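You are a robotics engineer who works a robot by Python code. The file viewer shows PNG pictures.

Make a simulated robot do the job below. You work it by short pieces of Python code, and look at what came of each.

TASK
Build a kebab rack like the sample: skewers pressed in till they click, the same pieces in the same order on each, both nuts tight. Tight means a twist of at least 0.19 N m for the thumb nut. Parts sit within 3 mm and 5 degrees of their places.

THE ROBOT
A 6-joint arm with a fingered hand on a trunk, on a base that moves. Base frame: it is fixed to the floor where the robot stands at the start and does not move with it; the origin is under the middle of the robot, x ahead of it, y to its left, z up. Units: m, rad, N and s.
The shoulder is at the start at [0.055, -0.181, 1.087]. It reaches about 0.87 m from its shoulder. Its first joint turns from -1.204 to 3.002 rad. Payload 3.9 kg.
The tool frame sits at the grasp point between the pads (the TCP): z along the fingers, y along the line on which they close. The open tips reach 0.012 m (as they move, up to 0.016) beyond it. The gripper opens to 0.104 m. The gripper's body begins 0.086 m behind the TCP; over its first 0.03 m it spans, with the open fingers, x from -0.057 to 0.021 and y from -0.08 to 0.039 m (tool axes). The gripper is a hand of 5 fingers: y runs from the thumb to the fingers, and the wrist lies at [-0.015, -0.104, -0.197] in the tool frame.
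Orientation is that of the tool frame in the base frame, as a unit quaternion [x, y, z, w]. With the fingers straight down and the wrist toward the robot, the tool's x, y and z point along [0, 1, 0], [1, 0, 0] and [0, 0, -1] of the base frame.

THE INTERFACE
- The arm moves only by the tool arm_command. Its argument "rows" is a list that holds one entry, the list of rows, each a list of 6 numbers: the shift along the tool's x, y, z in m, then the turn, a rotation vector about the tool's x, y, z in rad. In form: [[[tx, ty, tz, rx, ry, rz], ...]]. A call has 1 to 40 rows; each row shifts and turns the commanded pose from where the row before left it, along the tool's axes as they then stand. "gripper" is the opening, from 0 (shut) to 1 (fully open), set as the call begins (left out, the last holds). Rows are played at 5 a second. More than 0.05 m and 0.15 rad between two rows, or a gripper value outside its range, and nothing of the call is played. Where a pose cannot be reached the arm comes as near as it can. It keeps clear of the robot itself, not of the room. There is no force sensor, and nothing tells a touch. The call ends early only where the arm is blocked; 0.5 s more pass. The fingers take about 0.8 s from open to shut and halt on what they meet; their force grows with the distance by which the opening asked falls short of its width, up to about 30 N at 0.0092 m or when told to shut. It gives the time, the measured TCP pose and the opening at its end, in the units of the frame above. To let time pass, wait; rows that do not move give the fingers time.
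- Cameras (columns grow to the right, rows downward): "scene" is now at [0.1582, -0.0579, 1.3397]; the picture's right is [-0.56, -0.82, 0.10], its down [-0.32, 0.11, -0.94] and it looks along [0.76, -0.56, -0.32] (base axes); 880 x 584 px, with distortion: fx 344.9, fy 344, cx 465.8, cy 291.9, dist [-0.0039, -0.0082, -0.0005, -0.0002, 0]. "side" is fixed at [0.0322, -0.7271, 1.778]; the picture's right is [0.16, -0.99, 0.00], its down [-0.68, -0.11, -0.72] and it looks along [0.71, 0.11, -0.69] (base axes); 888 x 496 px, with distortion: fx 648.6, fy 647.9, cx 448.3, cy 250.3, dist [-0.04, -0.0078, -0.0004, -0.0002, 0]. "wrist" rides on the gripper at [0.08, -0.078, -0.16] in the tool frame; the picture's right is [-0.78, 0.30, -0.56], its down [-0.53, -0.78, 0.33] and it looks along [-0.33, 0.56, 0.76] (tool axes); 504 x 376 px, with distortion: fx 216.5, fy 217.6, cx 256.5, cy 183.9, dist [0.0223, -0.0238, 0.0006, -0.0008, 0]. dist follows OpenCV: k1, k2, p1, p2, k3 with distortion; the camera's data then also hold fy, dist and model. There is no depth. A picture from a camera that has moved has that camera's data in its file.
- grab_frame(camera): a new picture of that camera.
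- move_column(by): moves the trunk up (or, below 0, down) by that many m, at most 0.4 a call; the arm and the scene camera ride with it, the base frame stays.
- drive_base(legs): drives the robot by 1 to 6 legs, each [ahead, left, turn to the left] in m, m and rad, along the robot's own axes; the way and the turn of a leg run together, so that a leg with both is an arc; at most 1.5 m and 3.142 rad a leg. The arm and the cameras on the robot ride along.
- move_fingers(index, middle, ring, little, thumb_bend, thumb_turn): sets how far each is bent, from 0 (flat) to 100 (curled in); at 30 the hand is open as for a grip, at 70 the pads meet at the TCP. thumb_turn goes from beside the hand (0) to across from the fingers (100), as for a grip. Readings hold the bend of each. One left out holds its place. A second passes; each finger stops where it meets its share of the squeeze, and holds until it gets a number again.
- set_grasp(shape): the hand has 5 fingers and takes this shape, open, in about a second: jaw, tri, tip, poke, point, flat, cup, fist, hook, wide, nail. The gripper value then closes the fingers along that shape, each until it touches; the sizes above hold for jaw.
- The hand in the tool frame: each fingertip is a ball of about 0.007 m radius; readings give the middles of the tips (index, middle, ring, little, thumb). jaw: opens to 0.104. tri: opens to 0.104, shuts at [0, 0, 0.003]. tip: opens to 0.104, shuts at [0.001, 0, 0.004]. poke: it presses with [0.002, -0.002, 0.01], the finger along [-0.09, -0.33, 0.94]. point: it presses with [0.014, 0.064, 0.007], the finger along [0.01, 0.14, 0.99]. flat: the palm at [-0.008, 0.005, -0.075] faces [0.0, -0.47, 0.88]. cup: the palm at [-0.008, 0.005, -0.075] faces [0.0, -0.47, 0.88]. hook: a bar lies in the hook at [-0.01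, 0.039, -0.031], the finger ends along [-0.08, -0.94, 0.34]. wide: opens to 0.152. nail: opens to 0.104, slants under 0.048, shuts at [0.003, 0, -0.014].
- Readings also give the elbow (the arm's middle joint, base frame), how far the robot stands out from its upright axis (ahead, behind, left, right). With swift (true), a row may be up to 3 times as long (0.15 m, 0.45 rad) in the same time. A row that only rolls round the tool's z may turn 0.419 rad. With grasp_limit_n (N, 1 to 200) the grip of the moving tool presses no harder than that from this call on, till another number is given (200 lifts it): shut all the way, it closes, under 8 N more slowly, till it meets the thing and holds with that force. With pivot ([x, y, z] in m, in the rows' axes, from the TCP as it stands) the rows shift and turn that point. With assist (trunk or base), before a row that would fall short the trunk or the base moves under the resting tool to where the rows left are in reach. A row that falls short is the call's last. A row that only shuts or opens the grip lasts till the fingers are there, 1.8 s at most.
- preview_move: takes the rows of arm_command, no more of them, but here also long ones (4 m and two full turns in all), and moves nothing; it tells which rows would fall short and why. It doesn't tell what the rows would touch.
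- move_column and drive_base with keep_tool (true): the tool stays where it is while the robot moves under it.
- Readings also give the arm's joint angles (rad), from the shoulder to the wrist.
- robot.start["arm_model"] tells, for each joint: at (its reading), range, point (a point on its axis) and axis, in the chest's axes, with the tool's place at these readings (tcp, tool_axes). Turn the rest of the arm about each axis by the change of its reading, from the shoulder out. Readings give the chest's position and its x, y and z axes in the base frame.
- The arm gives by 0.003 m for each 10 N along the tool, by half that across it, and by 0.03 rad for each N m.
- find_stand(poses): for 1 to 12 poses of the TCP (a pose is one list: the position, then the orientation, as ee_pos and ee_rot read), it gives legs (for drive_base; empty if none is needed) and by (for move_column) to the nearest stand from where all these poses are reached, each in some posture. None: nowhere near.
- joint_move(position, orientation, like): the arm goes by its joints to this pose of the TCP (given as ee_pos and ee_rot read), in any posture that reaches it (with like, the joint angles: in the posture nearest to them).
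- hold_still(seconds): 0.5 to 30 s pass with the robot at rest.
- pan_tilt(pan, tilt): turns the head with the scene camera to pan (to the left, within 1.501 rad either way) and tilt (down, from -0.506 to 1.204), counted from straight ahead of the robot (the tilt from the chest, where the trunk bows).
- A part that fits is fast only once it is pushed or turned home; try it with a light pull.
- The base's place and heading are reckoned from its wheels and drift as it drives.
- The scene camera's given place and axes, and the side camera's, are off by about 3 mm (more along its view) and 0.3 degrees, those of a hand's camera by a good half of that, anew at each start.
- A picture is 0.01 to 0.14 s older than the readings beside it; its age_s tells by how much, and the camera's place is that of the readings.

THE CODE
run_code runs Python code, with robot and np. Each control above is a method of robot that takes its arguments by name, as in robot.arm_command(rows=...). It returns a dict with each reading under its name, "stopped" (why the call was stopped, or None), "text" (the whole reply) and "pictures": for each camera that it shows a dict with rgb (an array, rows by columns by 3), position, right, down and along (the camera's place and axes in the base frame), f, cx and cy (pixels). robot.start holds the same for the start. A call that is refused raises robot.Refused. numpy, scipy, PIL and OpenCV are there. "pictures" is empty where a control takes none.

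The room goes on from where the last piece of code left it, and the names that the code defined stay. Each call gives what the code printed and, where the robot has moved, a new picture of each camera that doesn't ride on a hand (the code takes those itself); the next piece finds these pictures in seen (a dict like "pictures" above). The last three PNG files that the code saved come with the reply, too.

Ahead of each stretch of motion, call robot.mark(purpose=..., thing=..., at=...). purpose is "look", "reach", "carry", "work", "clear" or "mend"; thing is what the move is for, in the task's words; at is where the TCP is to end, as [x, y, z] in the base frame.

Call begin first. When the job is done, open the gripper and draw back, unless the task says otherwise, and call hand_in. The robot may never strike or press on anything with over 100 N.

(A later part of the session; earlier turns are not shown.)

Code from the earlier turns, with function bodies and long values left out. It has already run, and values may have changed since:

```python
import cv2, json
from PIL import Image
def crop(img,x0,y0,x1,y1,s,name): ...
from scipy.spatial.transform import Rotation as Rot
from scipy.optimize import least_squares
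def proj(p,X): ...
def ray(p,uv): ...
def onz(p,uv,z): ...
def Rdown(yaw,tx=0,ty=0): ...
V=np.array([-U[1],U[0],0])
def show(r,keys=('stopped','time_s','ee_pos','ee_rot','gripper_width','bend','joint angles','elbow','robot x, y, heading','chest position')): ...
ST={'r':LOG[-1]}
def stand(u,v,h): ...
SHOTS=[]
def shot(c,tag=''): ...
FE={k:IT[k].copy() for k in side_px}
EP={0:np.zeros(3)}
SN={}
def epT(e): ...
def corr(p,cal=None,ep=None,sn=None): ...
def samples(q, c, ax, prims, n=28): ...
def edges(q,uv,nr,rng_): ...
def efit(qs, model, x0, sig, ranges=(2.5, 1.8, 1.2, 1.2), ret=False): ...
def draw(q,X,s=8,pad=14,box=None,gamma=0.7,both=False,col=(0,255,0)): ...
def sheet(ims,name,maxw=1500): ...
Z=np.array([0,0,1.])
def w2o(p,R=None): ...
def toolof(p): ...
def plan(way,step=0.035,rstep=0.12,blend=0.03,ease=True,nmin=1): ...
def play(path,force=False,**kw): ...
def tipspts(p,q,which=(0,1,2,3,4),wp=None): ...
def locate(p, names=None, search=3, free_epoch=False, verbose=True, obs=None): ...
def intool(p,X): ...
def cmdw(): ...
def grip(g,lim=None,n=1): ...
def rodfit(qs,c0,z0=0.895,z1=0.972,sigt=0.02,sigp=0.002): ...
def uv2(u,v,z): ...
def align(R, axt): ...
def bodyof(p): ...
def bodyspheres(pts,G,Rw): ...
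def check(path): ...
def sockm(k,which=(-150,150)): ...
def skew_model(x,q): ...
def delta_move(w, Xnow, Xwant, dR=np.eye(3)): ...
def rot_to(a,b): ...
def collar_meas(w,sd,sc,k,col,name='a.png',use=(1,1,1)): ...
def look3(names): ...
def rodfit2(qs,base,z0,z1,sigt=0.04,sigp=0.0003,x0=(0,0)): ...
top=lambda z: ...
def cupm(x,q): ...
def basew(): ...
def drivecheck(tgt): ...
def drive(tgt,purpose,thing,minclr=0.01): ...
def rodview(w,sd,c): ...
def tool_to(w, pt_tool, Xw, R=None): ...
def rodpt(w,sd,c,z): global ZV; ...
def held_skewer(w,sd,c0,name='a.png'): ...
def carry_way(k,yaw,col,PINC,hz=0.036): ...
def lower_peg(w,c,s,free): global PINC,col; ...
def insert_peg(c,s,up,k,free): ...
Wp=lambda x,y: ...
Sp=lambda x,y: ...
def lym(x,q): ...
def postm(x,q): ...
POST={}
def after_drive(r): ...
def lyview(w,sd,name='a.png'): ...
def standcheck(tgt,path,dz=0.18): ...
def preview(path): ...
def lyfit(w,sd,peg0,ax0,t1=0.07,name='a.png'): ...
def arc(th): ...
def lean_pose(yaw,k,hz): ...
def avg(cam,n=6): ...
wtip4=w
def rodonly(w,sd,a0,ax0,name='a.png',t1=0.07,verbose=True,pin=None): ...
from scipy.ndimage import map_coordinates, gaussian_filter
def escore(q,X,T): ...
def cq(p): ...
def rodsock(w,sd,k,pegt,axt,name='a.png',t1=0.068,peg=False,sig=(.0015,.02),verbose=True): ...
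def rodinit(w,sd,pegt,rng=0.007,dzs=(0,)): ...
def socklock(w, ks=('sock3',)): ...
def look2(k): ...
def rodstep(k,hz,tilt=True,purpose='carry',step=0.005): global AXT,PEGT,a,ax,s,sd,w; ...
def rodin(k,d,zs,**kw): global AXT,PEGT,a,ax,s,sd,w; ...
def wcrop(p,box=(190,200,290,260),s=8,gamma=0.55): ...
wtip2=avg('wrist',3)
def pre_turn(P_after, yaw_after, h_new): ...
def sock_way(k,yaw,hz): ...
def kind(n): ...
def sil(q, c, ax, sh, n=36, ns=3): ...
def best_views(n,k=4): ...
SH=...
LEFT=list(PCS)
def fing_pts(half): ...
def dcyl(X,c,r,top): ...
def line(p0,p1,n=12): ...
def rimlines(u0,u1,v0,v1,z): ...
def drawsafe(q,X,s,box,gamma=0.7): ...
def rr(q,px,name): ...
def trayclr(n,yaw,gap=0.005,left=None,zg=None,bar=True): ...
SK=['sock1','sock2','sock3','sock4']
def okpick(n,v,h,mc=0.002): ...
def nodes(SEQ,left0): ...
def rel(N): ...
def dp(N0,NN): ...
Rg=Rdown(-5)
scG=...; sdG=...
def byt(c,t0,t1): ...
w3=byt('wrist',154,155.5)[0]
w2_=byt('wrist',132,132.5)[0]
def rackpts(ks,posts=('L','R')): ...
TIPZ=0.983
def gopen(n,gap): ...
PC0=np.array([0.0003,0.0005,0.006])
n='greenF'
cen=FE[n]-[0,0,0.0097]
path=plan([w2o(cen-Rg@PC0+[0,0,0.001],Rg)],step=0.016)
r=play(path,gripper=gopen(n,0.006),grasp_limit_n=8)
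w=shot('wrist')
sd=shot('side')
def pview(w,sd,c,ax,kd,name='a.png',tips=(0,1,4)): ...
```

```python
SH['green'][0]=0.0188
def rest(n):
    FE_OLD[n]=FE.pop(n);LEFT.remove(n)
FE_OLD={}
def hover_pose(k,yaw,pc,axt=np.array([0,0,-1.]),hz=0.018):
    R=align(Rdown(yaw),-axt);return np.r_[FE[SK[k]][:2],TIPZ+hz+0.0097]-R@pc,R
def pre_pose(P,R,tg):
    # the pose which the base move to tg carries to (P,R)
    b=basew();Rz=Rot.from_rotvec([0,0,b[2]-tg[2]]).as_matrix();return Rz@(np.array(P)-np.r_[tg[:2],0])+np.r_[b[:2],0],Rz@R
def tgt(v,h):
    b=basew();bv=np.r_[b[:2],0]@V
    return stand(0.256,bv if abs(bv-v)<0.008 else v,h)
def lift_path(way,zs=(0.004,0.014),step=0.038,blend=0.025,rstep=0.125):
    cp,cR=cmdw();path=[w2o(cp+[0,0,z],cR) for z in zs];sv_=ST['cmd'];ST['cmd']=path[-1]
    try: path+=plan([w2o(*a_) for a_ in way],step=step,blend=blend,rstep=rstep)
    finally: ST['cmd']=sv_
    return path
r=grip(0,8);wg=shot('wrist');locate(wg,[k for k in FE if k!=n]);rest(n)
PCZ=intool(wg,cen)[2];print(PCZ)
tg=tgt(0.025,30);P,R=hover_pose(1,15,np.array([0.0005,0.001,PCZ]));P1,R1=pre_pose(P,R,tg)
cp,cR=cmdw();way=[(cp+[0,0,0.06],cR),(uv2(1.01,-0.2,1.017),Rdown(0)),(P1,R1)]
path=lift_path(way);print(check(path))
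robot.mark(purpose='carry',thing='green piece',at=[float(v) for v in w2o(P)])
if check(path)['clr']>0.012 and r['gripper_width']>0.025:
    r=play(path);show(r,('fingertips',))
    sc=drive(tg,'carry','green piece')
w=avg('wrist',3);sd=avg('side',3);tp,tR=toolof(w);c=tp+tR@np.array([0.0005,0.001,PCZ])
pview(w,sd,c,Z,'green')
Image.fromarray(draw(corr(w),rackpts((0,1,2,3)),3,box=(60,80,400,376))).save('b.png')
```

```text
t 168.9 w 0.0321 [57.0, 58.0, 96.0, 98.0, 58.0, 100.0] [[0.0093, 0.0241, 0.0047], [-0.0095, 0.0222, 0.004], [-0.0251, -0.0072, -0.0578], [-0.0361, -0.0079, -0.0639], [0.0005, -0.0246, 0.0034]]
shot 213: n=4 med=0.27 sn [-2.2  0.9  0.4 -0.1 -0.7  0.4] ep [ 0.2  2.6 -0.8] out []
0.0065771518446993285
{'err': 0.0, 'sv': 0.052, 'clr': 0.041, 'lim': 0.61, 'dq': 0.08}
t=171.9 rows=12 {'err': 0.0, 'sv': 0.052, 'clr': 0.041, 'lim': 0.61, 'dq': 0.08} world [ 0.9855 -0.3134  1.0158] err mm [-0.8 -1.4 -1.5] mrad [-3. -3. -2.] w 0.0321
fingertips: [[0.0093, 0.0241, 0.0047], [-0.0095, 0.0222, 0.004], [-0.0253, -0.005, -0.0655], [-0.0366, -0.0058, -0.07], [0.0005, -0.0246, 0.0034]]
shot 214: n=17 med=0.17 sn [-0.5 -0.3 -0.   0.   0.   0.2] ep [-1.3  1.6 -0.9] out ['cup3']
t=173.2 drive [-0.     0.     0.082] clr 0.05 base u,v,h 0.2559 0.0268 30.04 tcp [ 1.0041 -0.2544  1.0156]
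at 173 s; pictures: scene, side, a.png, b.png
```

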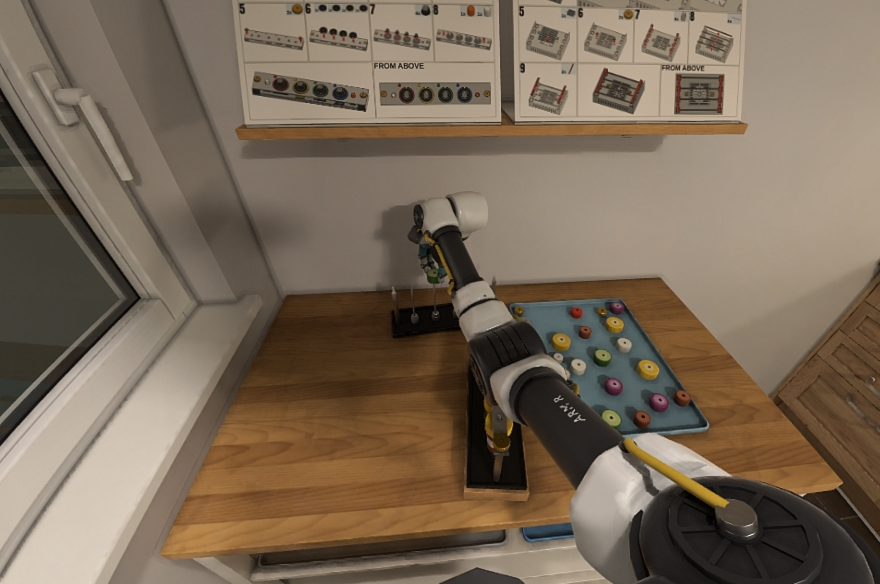

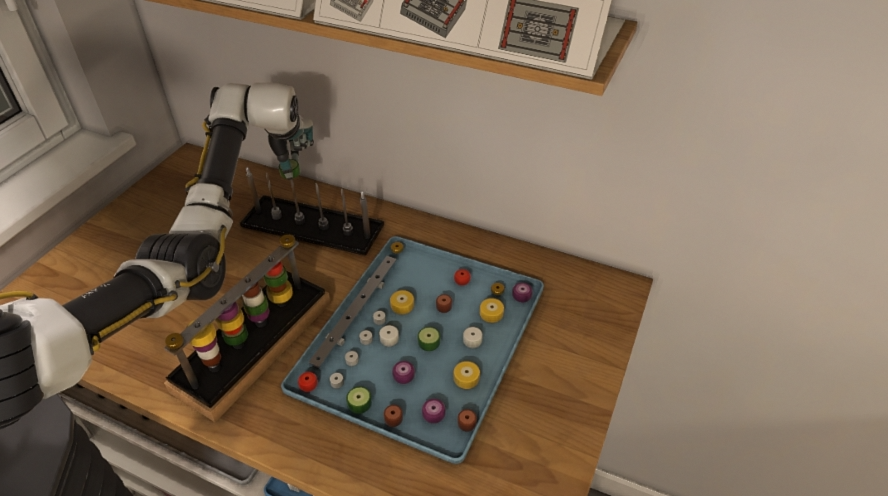

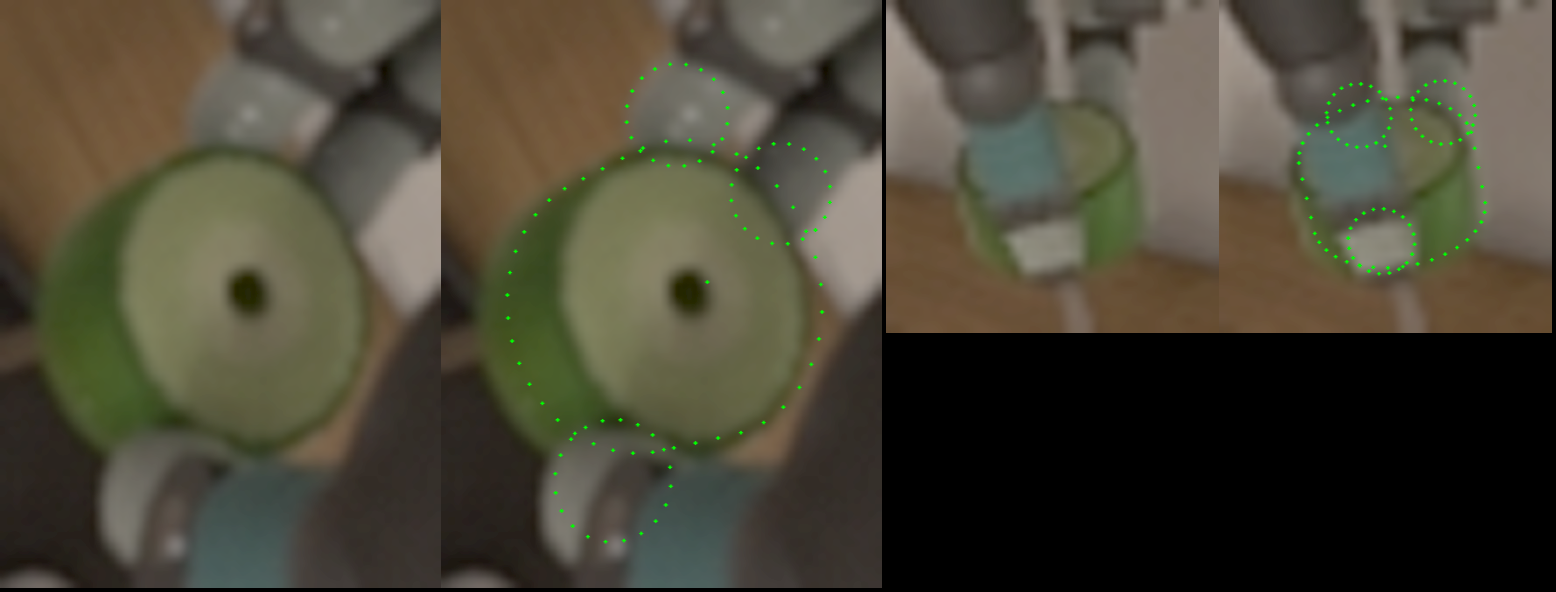

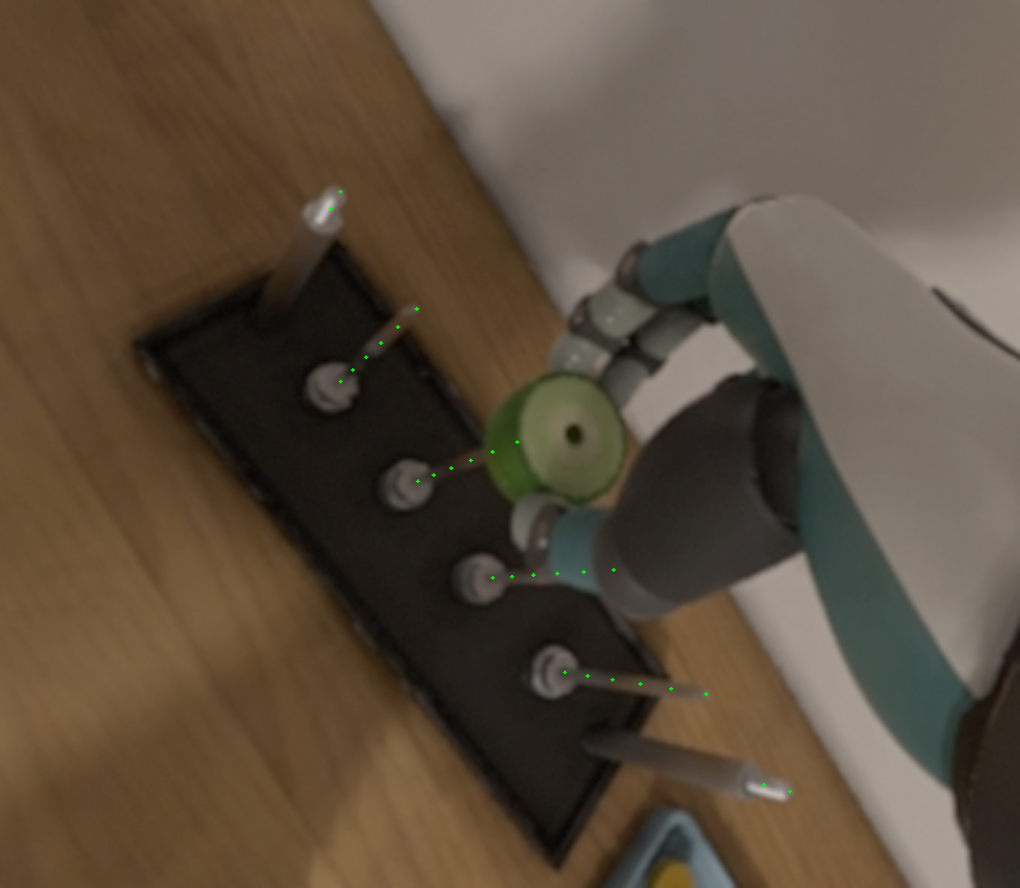

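```python
STACK=[[],[],[],[]];ZC=0.8876;HP=0.0194
HPOLY=np.array([(276,160),(300,146),(330,143),(372,173),(504,230),(504,376),(378,376),(373,342),(343,312),(326,266),(310,284),(290,299),(266,293),(256,265),(273,226),(296,203)],np.int32)
def capsules(w):
    ft=np.array(w['read']['fingertips']);t=ft[4]
    C=[(t,t+[0,-0.008,-0.016],0.0092),(t+[0,-0.008,-0.016],np.array([0.0,min(-0.042,t[1]-0.012),-0.05]),0.0105),(np.array([0.0,min(-0.042,t[1]-0.012),-0.05]),np.array([0,-0.038,-0.10]),0.015)]
    return C,ft
def handmask(w,p,fingers=False,piece=None,grow=0):
    q=corr(p);tp,tR=toolof(w);M=np.zeros(q['rgb'].shape[:2],np.uint8);C,ft=capsules(w)
    if fingers:
        for f in ft[:2]: C=C+[(f,f+[0,0.012,-0.025],0.0085),(f+[0,0.012,-0.025],np.array([f[0],0.03,-0.07]),0.0095)]
    if p['cam']=='wrist': cv2.fillPoly(M,[HPOLY],1)
    for a_,b_,r_ in C:
        X=tp+np.linspace(a_,b_,8)@tR.T;uv=proj(q,X);d=(X-q['position'])@q['along']
        for u_,d_ in zip(uv,d): cv2.circle(M,(int(round(u_[0])),int(round(u_[1]))),int(round(r_*q['f']/d_+grow)),1,-1)
    if piece is not None:
        uv=proj(q,sil(q,*piece)[0]);cv2.fillConvexPoly(M,cv2.convexHull(uv.round().astype(np.int32)),1);M=cv2.dilate(M,np.ones((7,7),np.uint8))
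    return M>0
def stacktop(k): return ZC+HP*len(STACK[k])
def rackprims(q):
    A=[]
    for k in range(4):
        c=FE[SK[k]];z0=stacktop(k)-c[2]
        if not STACK[k]: A.append(samples(q,c,Z,[('c',0,0.0108,(-75,75)),('c',0.0082,0.0085,(100,140)),('c',0.0082,0.0085,(220,260))],n=40))
        else:
            P,T=sil(q,c+[0,0,z0-HP/2],Z,SH[STACK[k][-1]],n=28,ns=1);A.append((P,T))
        z1=z0+(0.016 if not STACK[k] else 0.004)
        if z1<0.088: A.append(samples(q,c,Z,[('s',z1,0.093,0.0024,max(2,int((0.093-z1)/0.009)))]))
    for p in 'LR': A.append(samples(q,np.r_[POST[p][:2],0],Z,[('s',0.925,0.967,0.006,6),('s',0.978,0.984,0.0028,3),('c',0.9722,0.006,(-80,80))],n=24))
    return np.vstack([a_[0] for a_ in A]),np.vstack([a_[1] for a_ in A])
def lockfit(w,prims,mask,sig=np.r_[[0.0025]*3,[0.0015,0.0015,0.0008]],coarse=0.004,ranges=(2.0,1.5,1.2,1.0),name=None):
    w.setdefault('_c',{});sn0=SN.get(w['i'],np.zeros(6)).copy()*0;q0=corr(w,sn=sn0);X,T=prims(q0);uv=proj(q0,X);H,W=mask.shape
    ok=(uv[:,0]>6)&(uv[:,0]<W-7)&(uv[:,1]>6)&(uv[:,1]<H-7);ok[ok]=~mask[uv[ok,1].round().astype(int),uv[ok,0].round().astype(int)];X,T=X[ok],T[ok];sn=sn0.copy()
    if coarse:
        g=np.arange(-coarse,coarse+1e-9,0.001);sc_=[(escore(q0,X+[dx,dy,0],T)-40*(dx*dx+dy*dy),dx,dy) for dx in g for dy in g];_,dx,dy=max(sc_);Rz,t=epT(EP[w['epoch']]);sn[3:]-=Rz.T@np.array([dx,dy,0])
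    pri=sn.copy()*0.7
    for rg in ranges:
        q=corr(w,sn=sn);uv=proj(q,X);t2=proj(q,X+T*1e-4)-uv;t2/=np.linalg.norm(t2,axis=1)[:,None];nr=np.c_[t2[:,1],-t2[:,0]];off,wt=edges(q,uv,nr,rg);e=uv+nr*off[:,None]
        def f(y):
            r_=((proj(corr(w,sn=y),X)-e)*nr).sum(1);s_=0.3*rg
            return np.r_[np.sqrt(wt)*np.sign(r_)*s_*np.sqrt(np.log1p((r_/s_)**2))/0.4,(y-pri)/sig]
        sn=least_squares(f,sn,x_scale=sig,max_nfev=20).x
    SN[w['i']]=sn;q=corr(w);res=((proj(q,X)-e)*nr).sum(1)
    print('lock',(sn*1e3).round(1),'n',int((wt>0.2).sum()),'mad',np.median(np.abs(res[wt>0.2])).round(2));return X
def piecefit(w,sd,kd,pc,axt=np.array([0,0,-1.]),sigz=0.0007,sigt=0.04,sc=None):
    tp,tR=toolof(w);sh=SH[kd];qw=cq(w);qs_=cq(sd);qw['mask']=handmask(w,w,grow=1);qs_['mask']=handmask(w,sd,grow=1)
    # top hole in the wrist picture
    ax=tR@axt;top=tp+tR@pc+ax*sh[1];u0=proj(qw,top)[0];g=gaussian_filter(w['rgb'].astype(float).sum(2),1.0);x0,y0=int(u0[0])-8,int(u0[1])-8;sub=g[y0:y0+17,x0:x0+17];bg=gaussian_filter(g,3.5)[y0:y0+17,x0:x0+17]
    iy,ix=np.unravel_index((sub/bg).argmin(),sub.shape);uh=np.array([x0+ix,y0+iy],float);L=w['rgb'].astype(float).sum(2)
    for it in range(4):
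        yy,xx=np.mgrid[int(round(uh[1]))-6:int(round(uh[1]))+7,int(round(uh[0]))-6:int(round(uh[0]))+7];rr_=np.hypot(xx-uh[0],yy-uh[1]);v=L[yy,xx];ring=(rr_>4.6)&(rr_<6)
        co=np.linalg.lstsq(np.c_[np.ones(ring.sum()),(xx-uh[0])[ring],(yy-uh[1])[ring]],v[ring],rcond=None)[0];rel_=v/(co[0]+co[1]*(xx-uh[0])+co[2]*(yy-uh[1]));lo=rel_[rr_<2].min()
        wt=np.clip((1-rel_)/(1-lo)-0.25,0,0.45)*(rr_<4.8);uh=np.array([(wt*xx).sum(),(wt*yy).sum()])/wt.sum()
    c0=onz(qw,uh,top[2])-ax*sh[1];e1,e2=tR[:,0],tR[:,1]
    def unp(x):
        a_=ax+x[3]*e1+x[4]*e2;return x[:3],a_/np.linalg.norm(a_)
    def m(x,q):
        c,a_=unp(x);P,T=sil(q,c,a_,sh,n=44,ns=2);return P,T
    qs=[qw,qs_];x=np.r_[c0,0,0];xp=x.copy();sig=np.array([.003,.003,sigz,sigt,sigt])
    for rg in(2.0,1.5,1.2,1.0):
        D=[]
        for q in qs:
            X,T=m(x,q);uv=proj(q,X);t2=proj(q,X+T*1e-4)-uv;t2/=np.linalg.norm(t2,axis=1)[:,None];nr=np.c_[t2[:,1],-t2[:,0]];off,wt=edges(q,uv,nr,rg);D.append((uv+nr*off[:,None],nr,wt))
        def f(y):
            r_=np.concatenate([((proj(q,m(y,q)[0])-e)*nr).sum(1) for q,(e,nr,wt) in zip(qs,D)]);wt=np.concatenate([d[2] for d in D]);s_=0.3*rg;c,a_=unp(y)
            return np.r_[np.sqrt(wt)*np.sign(r_)*s_*np.sqrt(np.log1p((r_/s_)**2))/0.45,(proj(qw,c+a_*sh[1])[0]-uh)/0.2,(y-xp)/sig]
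        so=least_squares(f,x,x_scale=sig,max_nfev=20);x=so.x
    c,a_=unp(x);ims=[]
    for q,s_,d in zip(qs,(7,9),D):
        P=m(x,q)[0];ims.append(draw(q,np.vstack([P[d[2]>0.1],[c+a_*sh[1]]]),s_,10,gamma=0.6))
    return c,a_,ims
def measure_piece(k,kd,pc,axt=np.array([0,0,-1.]),name='a.png',coarse=0.004):
    w=avg('wrist',3);sd=avg('side',3);tp,tR=toolof(w)
    X=lockfit(w,rackprims,handmask(w,w,True,(tp+tR@pc,tR@axt,SH[kd])),coarse=coarse)
    c,ax,ims=piecefit(w,sd,kd,pc,axt);tip=np.r_[FE[SK[k]][:2],TIPZ];bot=c-ax*SH[kd][1];tR=toolof(w)[1]
    print('bottom hole - tip',((bot-tip)*1e3).round(2),'axis',ax.round(3),'| in tool',(intool(w,c)*1e3).round(1),(ax@tR).round(3))
    sheet([draw(corr(w),X,3,8,gamma=0.6)]+ims,name,1800);return w,sd,c,ax
w,sd,c,ax=measure_piece(1,'green',np.array([0.0025,0.0,PCZ]))
```

```text
lock [-0.  -0.9 -0.1  0.5 -0.5  0.9] n 181 mad 0.23
bottom hole - tip [-5.11 -2.74 17.67] axis [ 0.063 -0.009  0.998] | in tool [ 2.5 -2.4  6.8] [-0.024  0.062 -0.998]
at 173 s; pictures: a.png
```

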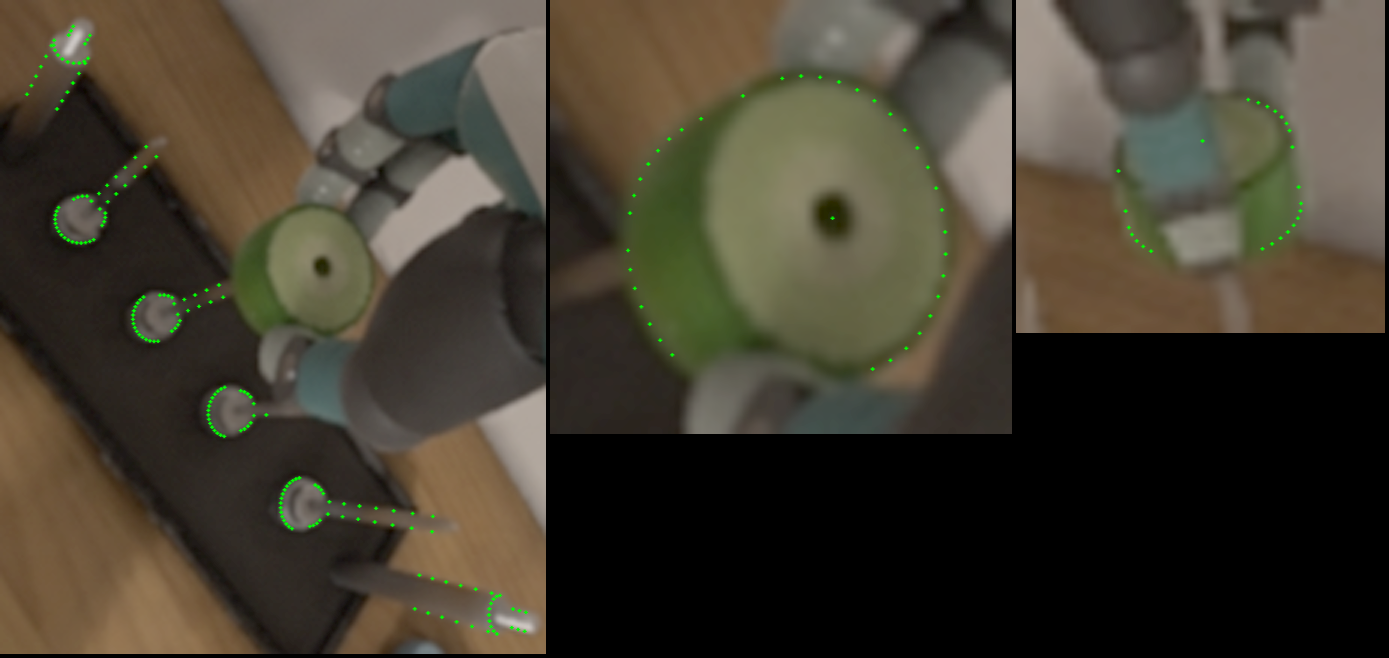

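```python
def holepx(w,u0,rs=8):
    L=w['rgb'].astype(float).sum(2);g=gaussian_filter(L,1.0);x0,y0=int(u0[0])-rs,int(u0[1])-rs;sub=g[y0:y0+2*rs+1,x0:x0+2*rs+1];bg=gaussian_filter(g,3.5)[y0:y0+2*rs+1,x0:x0+2*rs+1]
    iy,ix=np.unravel_index((sub/bg).argmin(),sub.shape);uh=np.array([x0+ix,y0+iy],float)
    for it in range(4):
        yy,xx=np.mgrid[int(round(uh[1]))-6:int(round(uh[1]))+7,int(round(uh[0]))-6:int(round(uh[0]))+7];rr_=np.hypot(xx-uh[0],yy-uh[1]);v=L[yy,xx];ring=(rr_>4.6)&(rr_<6)
        co=np.linalg.lstsq(np.c_[np.ones(ring.sum()),(xx-uh[0])[ring],(yy-uh[1])[ring]],v[ring],rcond=None)[0];rel_=v/(co[0]+co[1]*(xx-uh[0])+co[2]*(yy-uh[1]));lo=rel_[rr_<2].min()
        wt=np.clip((1-rel_)/(1-lo)-0.25,0,0.45)*(rr_<4.8);uh=np.array([(wt*xx).sum(),(wt*yy).sum()])/wt.sum()
    return uh
def shapecal(w,top,kd,update=True):
    q=corr(w);q['mask']=handmask(w,w,grow=1);T_=onz(q,holepx(w,proj(q,top)[0],5),top[2]);sh=SH[kd];bar=kd in('red','purple')
    def shp(x): return [x[0],x[1],abs(x[2])+1e-5,x[1]*.98 if bar else abs(x[2])+1e-5]
    x,s_=efit([q],lambda x,q:sil(q,T_-[0,0,x[1]],Z,shp(x),n=48,ns=2),sh[:3],[.0008,.0003,.0006],ranges=(2,1.5,1.2,1))
    print(kd,'shape',(x*1e3).round(2),'+-',(s_*1e3).round(2),'hole off',((T_-top)*1e3).round(1))
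    if update: SH[kd]=shp(x)
    return T_,draw(q,sil(q,T_-[0,0,x[1]],Z,shp(x),n=48)[0],7,8,gamma=0.6)
T_,im=shapecal(SHOTS[211],FE_OLD['greenF'],'green');T2,im2=shapecal(wg,FE_OLD['greenF'],'green',False)
sheet([im,im2],'b.png');print(intool(SHOTS[211],T_)*1e3,intool(wg,T2)*1e3)
print(holepx(wg,(251,232)),holepx(w,(251,232)))
w,sd,c,ax=measure_piece(1,'green',np.array([0.0025,-0.002,PCZ]))
```

```text
green shape [17.69 10.28  0.84] +- [0.11 0.25 0.32] hole off [0.5 0.4 0. ]
green shape [17.64 11.32  0.45] +- [0.12 0.12 0.32] hole off [-1.4  0.5  0. ]
[ 2.615   0.3094 -3.6601] [ 2.6338 -1.6903 -3.1231]
[250.7108 224.3427] [250.9762 224.4795]
lock [-0.1 -0.5 -0.1  0.6 -0.5  0.9] n 183 mad 0.23
bottom hole - tip [-3.1  -2.55 16.2 ] axis [-0.017 -0.023  1.   ] | in tool [ 2.3 -1.3  7.6] [-0.018 -0.02  -1.   ]
at 173 s; pictures: b.png, a.png
```

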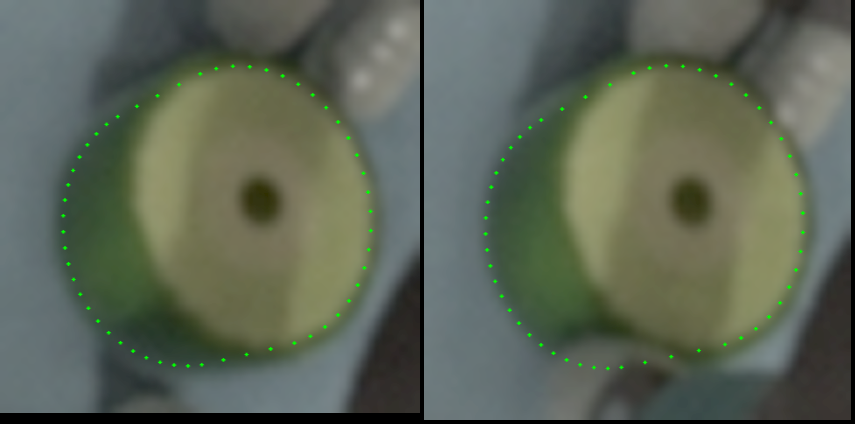

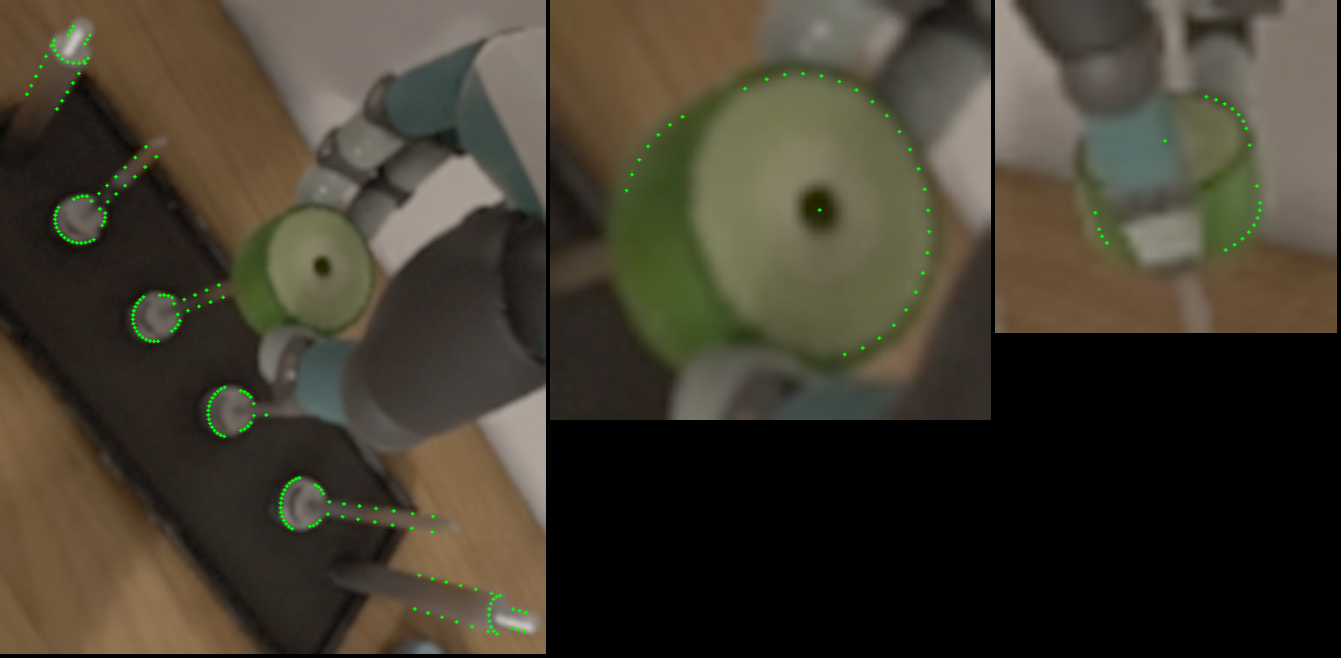

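```python
SH['green']=[0.0191,0.0097,0.001,0.001]
HELD={}
def note_grip(wg,n,top):
    q=corr(wg);uh=holepx(wg,proj(q,top)[0],7);T_=onz(q,uh,top[2]);tR=toolof(wg)[1]
    HELD.update(n=n,kd=kind(n),top=intool(wg,T_),ax=Z@tR,uh=uh);print('grip: top in tool',(HELD['top']*1e3).round(1),'moved',((T_-top)*1e3).round(1))
def measure_piece(k,name='a.png',coarse=0.004,lock=True):
    w=avg('wrist',3);sd=avg('side',3);tp,tR=toolof(w);kd=HELD['kd'];sh=SH[kd]
    X=lockfit(w,rackprims,handmask(w,w,True,(tp+tR@(HELD['top']-HELD['ax']*sh[1]),tR@HELD['ax'],sh)),coarse=coarse)
    tp,tR=toolof(w);q=corr(w);uh=holepx(w,HELD['uh'],5);o,d=ray(q,uh);ax=tR@HELD['ax'];t0=tp+tR@HELD['top'];top=o+d*((t0-o)@ax)/(d@ax)
    qs_=cq(sd);qs_['mask']=handmask(w,sd,grow=1);c=top-ax*sh[1];lat=np.cross(Z,c-qs_['position']);lat/=np.linalg.norm(lat)
    x,s_=efit([qs_],lambda x,q:sil(q,c+lat*x[0]+Z*x[1],ax,sh,n=44,ns=3),[0,0],[.001,.001],ranges=(1.5,1.2,1))
    tip=np.r_[FE[SK[k]][:2],TIPZ];bot=top-ax*2*sh[1]
    print('bottom hole - tip',((bot-tip)*1e3).round(2),'axis',ax.round(3),'| hole px moved',(uh-HELD['uh']).round(2),'| side: left,up',(x*1e3).round(1),'+-',(s_*1e3).round(1))
    ims=[draw(q_,np.vstack([sil(q_,c,ax,sh)[0],[top,tip]]),s2,12,gamma=0.6) for q_,s2 in((q,6),(qs_,9))]
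    sheet([draw(q,X,2,8,gamma=0.6)]+ims,name,1800);return w,sd,bot,ax,tip
note_grip(wg,'greenF',FE_OLD['greenF'])
w,sd,bot,ax,tip=measure_piece(1)
p1,R1=delta_move(w,bot,tip+[0,0,0.003],rot_to(ax,Z));path=plan([w2o(p1,R1)],step=0.008,nmin=2)
robot.mark(purpose='carry',thing='green piece',at=[float(v) for v in path[-1][0]])
r=play(path+path[-1:])
w,sd,bot,ax,tip=measure_piece(1)
```

```text
grip: top in tool [ 2.6 -1.7 -3.1] moved [-1.4  0.5  0. ]
lock [-0.3 -1.   0.1  0.5 -0.4  0.9] n 183 mad 0.25
bottom hole - tip [-3.77 -2.75 17.9 ] axis [-0.003  0.     1.   ] | hole px moved [0.27 0.14] | side: left,up [-0.3  0.7] +- [0.2 0.3]
t=174.3 rows=5 {'err': 0.0, 'sv': 0.061, 'clr': 0.053, 'lim': 0.69, 'dq': 0.04} world [ 1.0067 -0.2515  0.9988] err mm [-1.2  0.2 -1.9] mrad [-0. -3. -0.] w 0.0321
lock [-0.9 -1.4  0.4 -0.3 -0.4  0.7] n 177 mad 0.21
bottom hole - tip [-0.39  0.03  2.02] axis [-0.003  0.002  1.   ] | hole px moved [0.25 0.15] | side: left,up [-1.5 -0.2] +- [0.2 0.3]
at 174 s; pictures: scene, side, a.png
```

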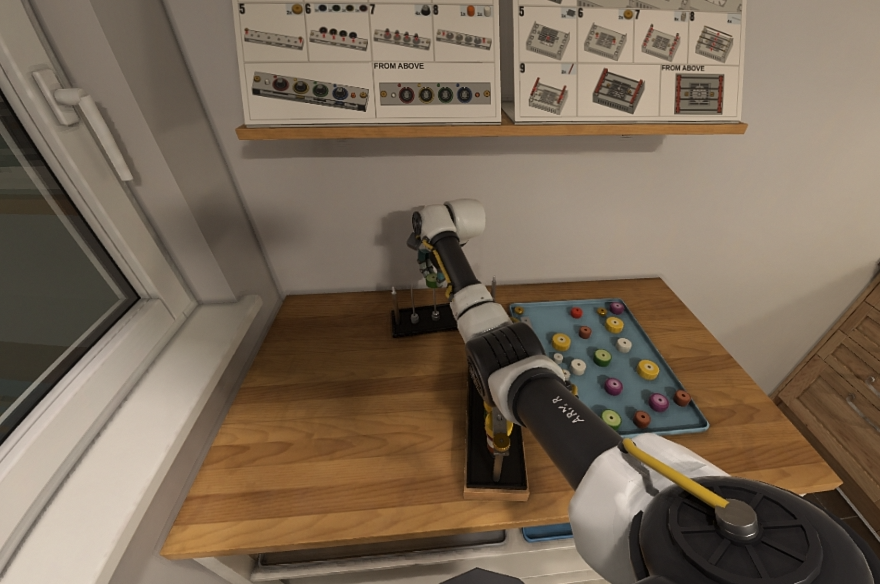

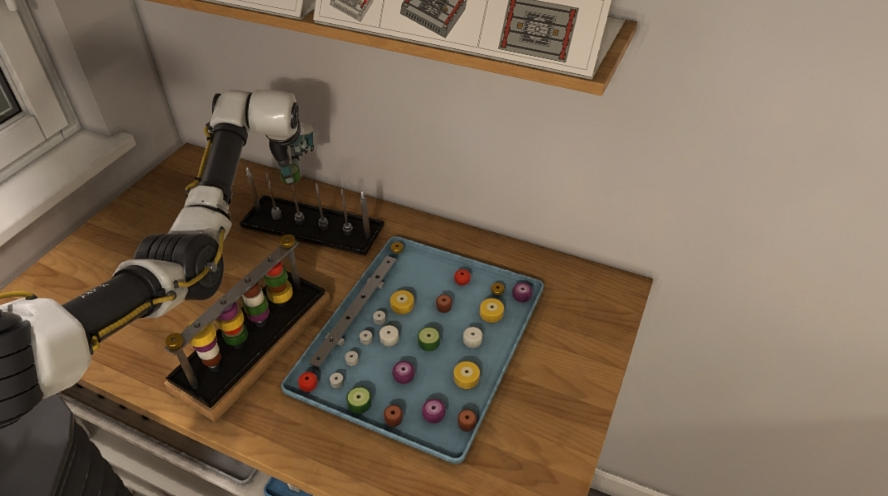

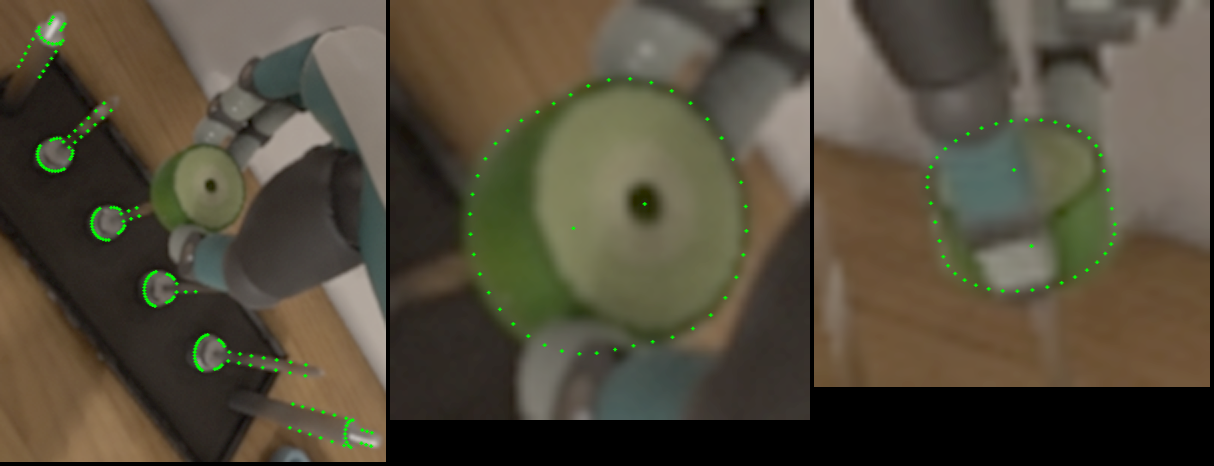

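```python
cp,cR=cmdw();d=np.array([0.0004,0.0003,0]);robot.mark(purpose='carry',thing='green piece',at=[float(v) for v in w2o(cp+d-[0,0,0.07])])
r=play([w2o(cp+d-[0,0,z],cR) for z in (0.0012,0.004,0.007)]);print(r['fingertips'])
w,sd,bot,ax,tip=measure_piece(1)
```

```text
t=175.3 rows=3 {'err': 0.0, 'sv': 0.06, 'clr': 0.052, 'lim': 0.69, 'dq': 0.04} world [ 1.0095 -0.2509  0.9928] err mm [ 1.2  0.5 -0.9] mrad [ 2. -2. -0.] w 0.0321
[[0.0093, 0.0241, 0.0047], [-0.0095, 0.0222, 0.004], [-0.0253, -0.005, -0.0655], [-0.0366, -0.0058, -0.07], [0.0005, -0.0246, 0.0034]]
lock [-0.2 -1.2  1.1 -0.5 -1.1  0.1] n 174 mad 0.2
bottom hole - tip [ 1.18 -0.01 -4.89] axis [-0.003  0.001  1.   ] | hole px moved [0.24 0.13] | side: left,up [-1.1 -0.5] +- [0.2 0.3]
at 175 s; pictures: scene, side, a.png
```

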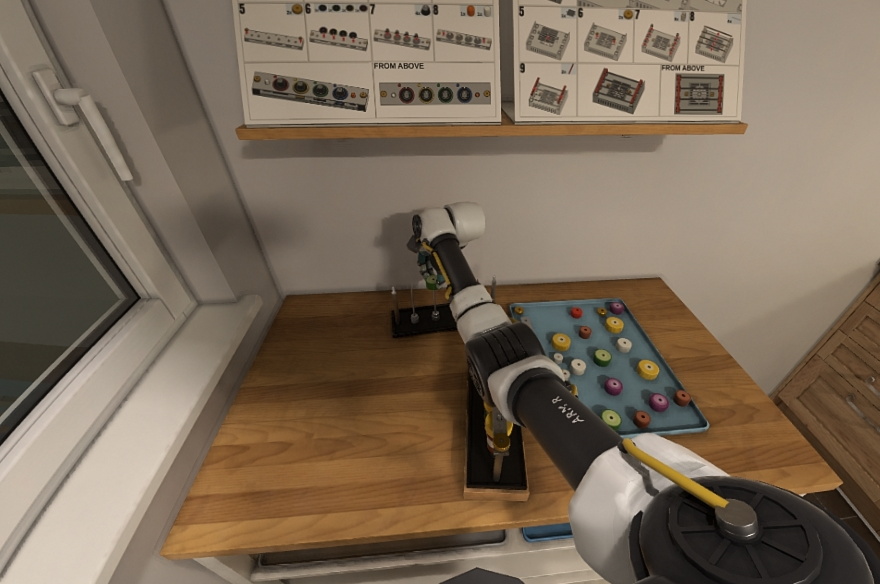

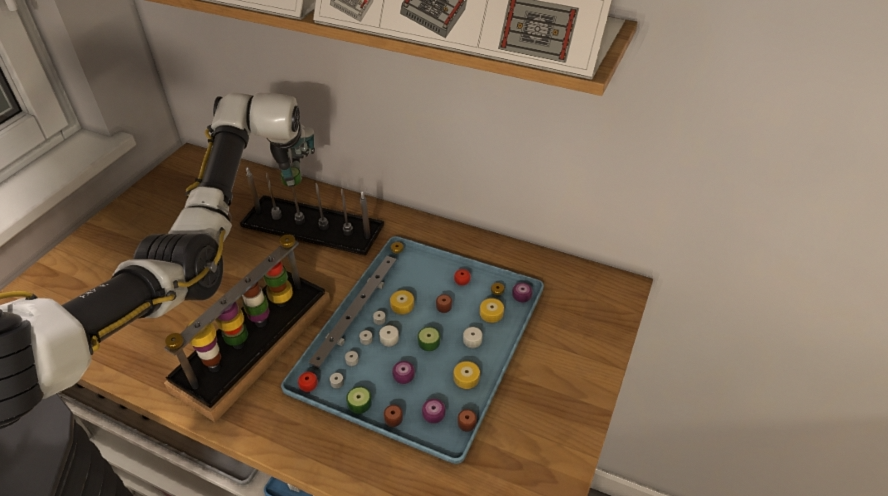

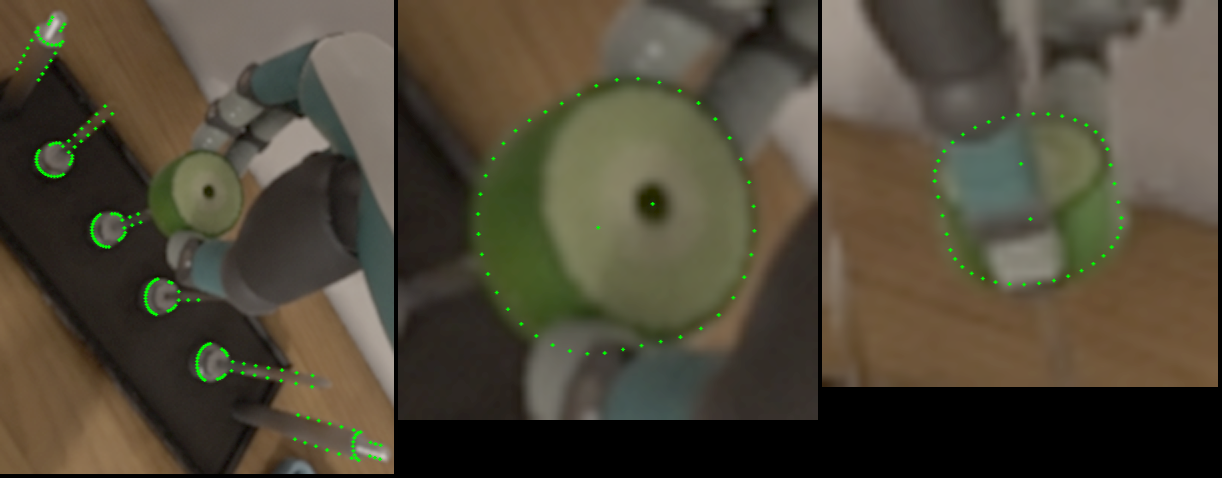

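```python
cp,cR=cmdw();d=np.array([-0.0008,0.0002,0]);D=cp[2]-0.929
r=play([w2o(cp+d-[0,0,D*f],cR) for f in (0.08,0.23,0.45,0.7,0.9,1)]);print(r['fingertips'])
w=avg('wrist',3);sd=avg('side',3);tp,tR=toolof(w)
X=lockfit(w,rackprims,handmask(w,w,True,(tp+tR@(HELD['top']-HELD['ax']*0.0097),tR@HELD['ax'],SH['green'])));tp,tR=toolof(w);print('top-rod',((tp+tR@HELD['top'])-np.r_[FE['sock2'][:2],0])*1e3,'tip in tool',intool(w,tip)*1e3)
Image.fromarray(wcrop(w,(120,100,380,376),4)).save('a.png');crop(sd['rgb'],250,150,380,240,9,'b.png')
```

```text
t=177.0 rows=6 {'err': 0.0, 'sv': 0.05, 'clr': 0.038, 'lim': 0.68, 'dq': 0.04} world [ 1.0085 -0.251   0.9299] err mm [1.  0.2 0.9] mrad [ 2. -2. -0.] w 0.0319
[[0.0093, 0.0241, 0.0047], [-0.0095, 0.0222, 0.004], [-0.0253, -0.005, -0.0655], [-0.0366, -0.0058, -0.07], [0.0005, -0.0246, 0.0034]]
lock [-1.9 -0.5  2.  -0.3 -1.6  0.2] n 114 mad 0.21
top-rod [  0.1381   0.8802 932.0192] tip in tool [  1.7281  -1.9342 -54.103 ]
at 177 s; pictures: scene, side, a.png, b.png
```

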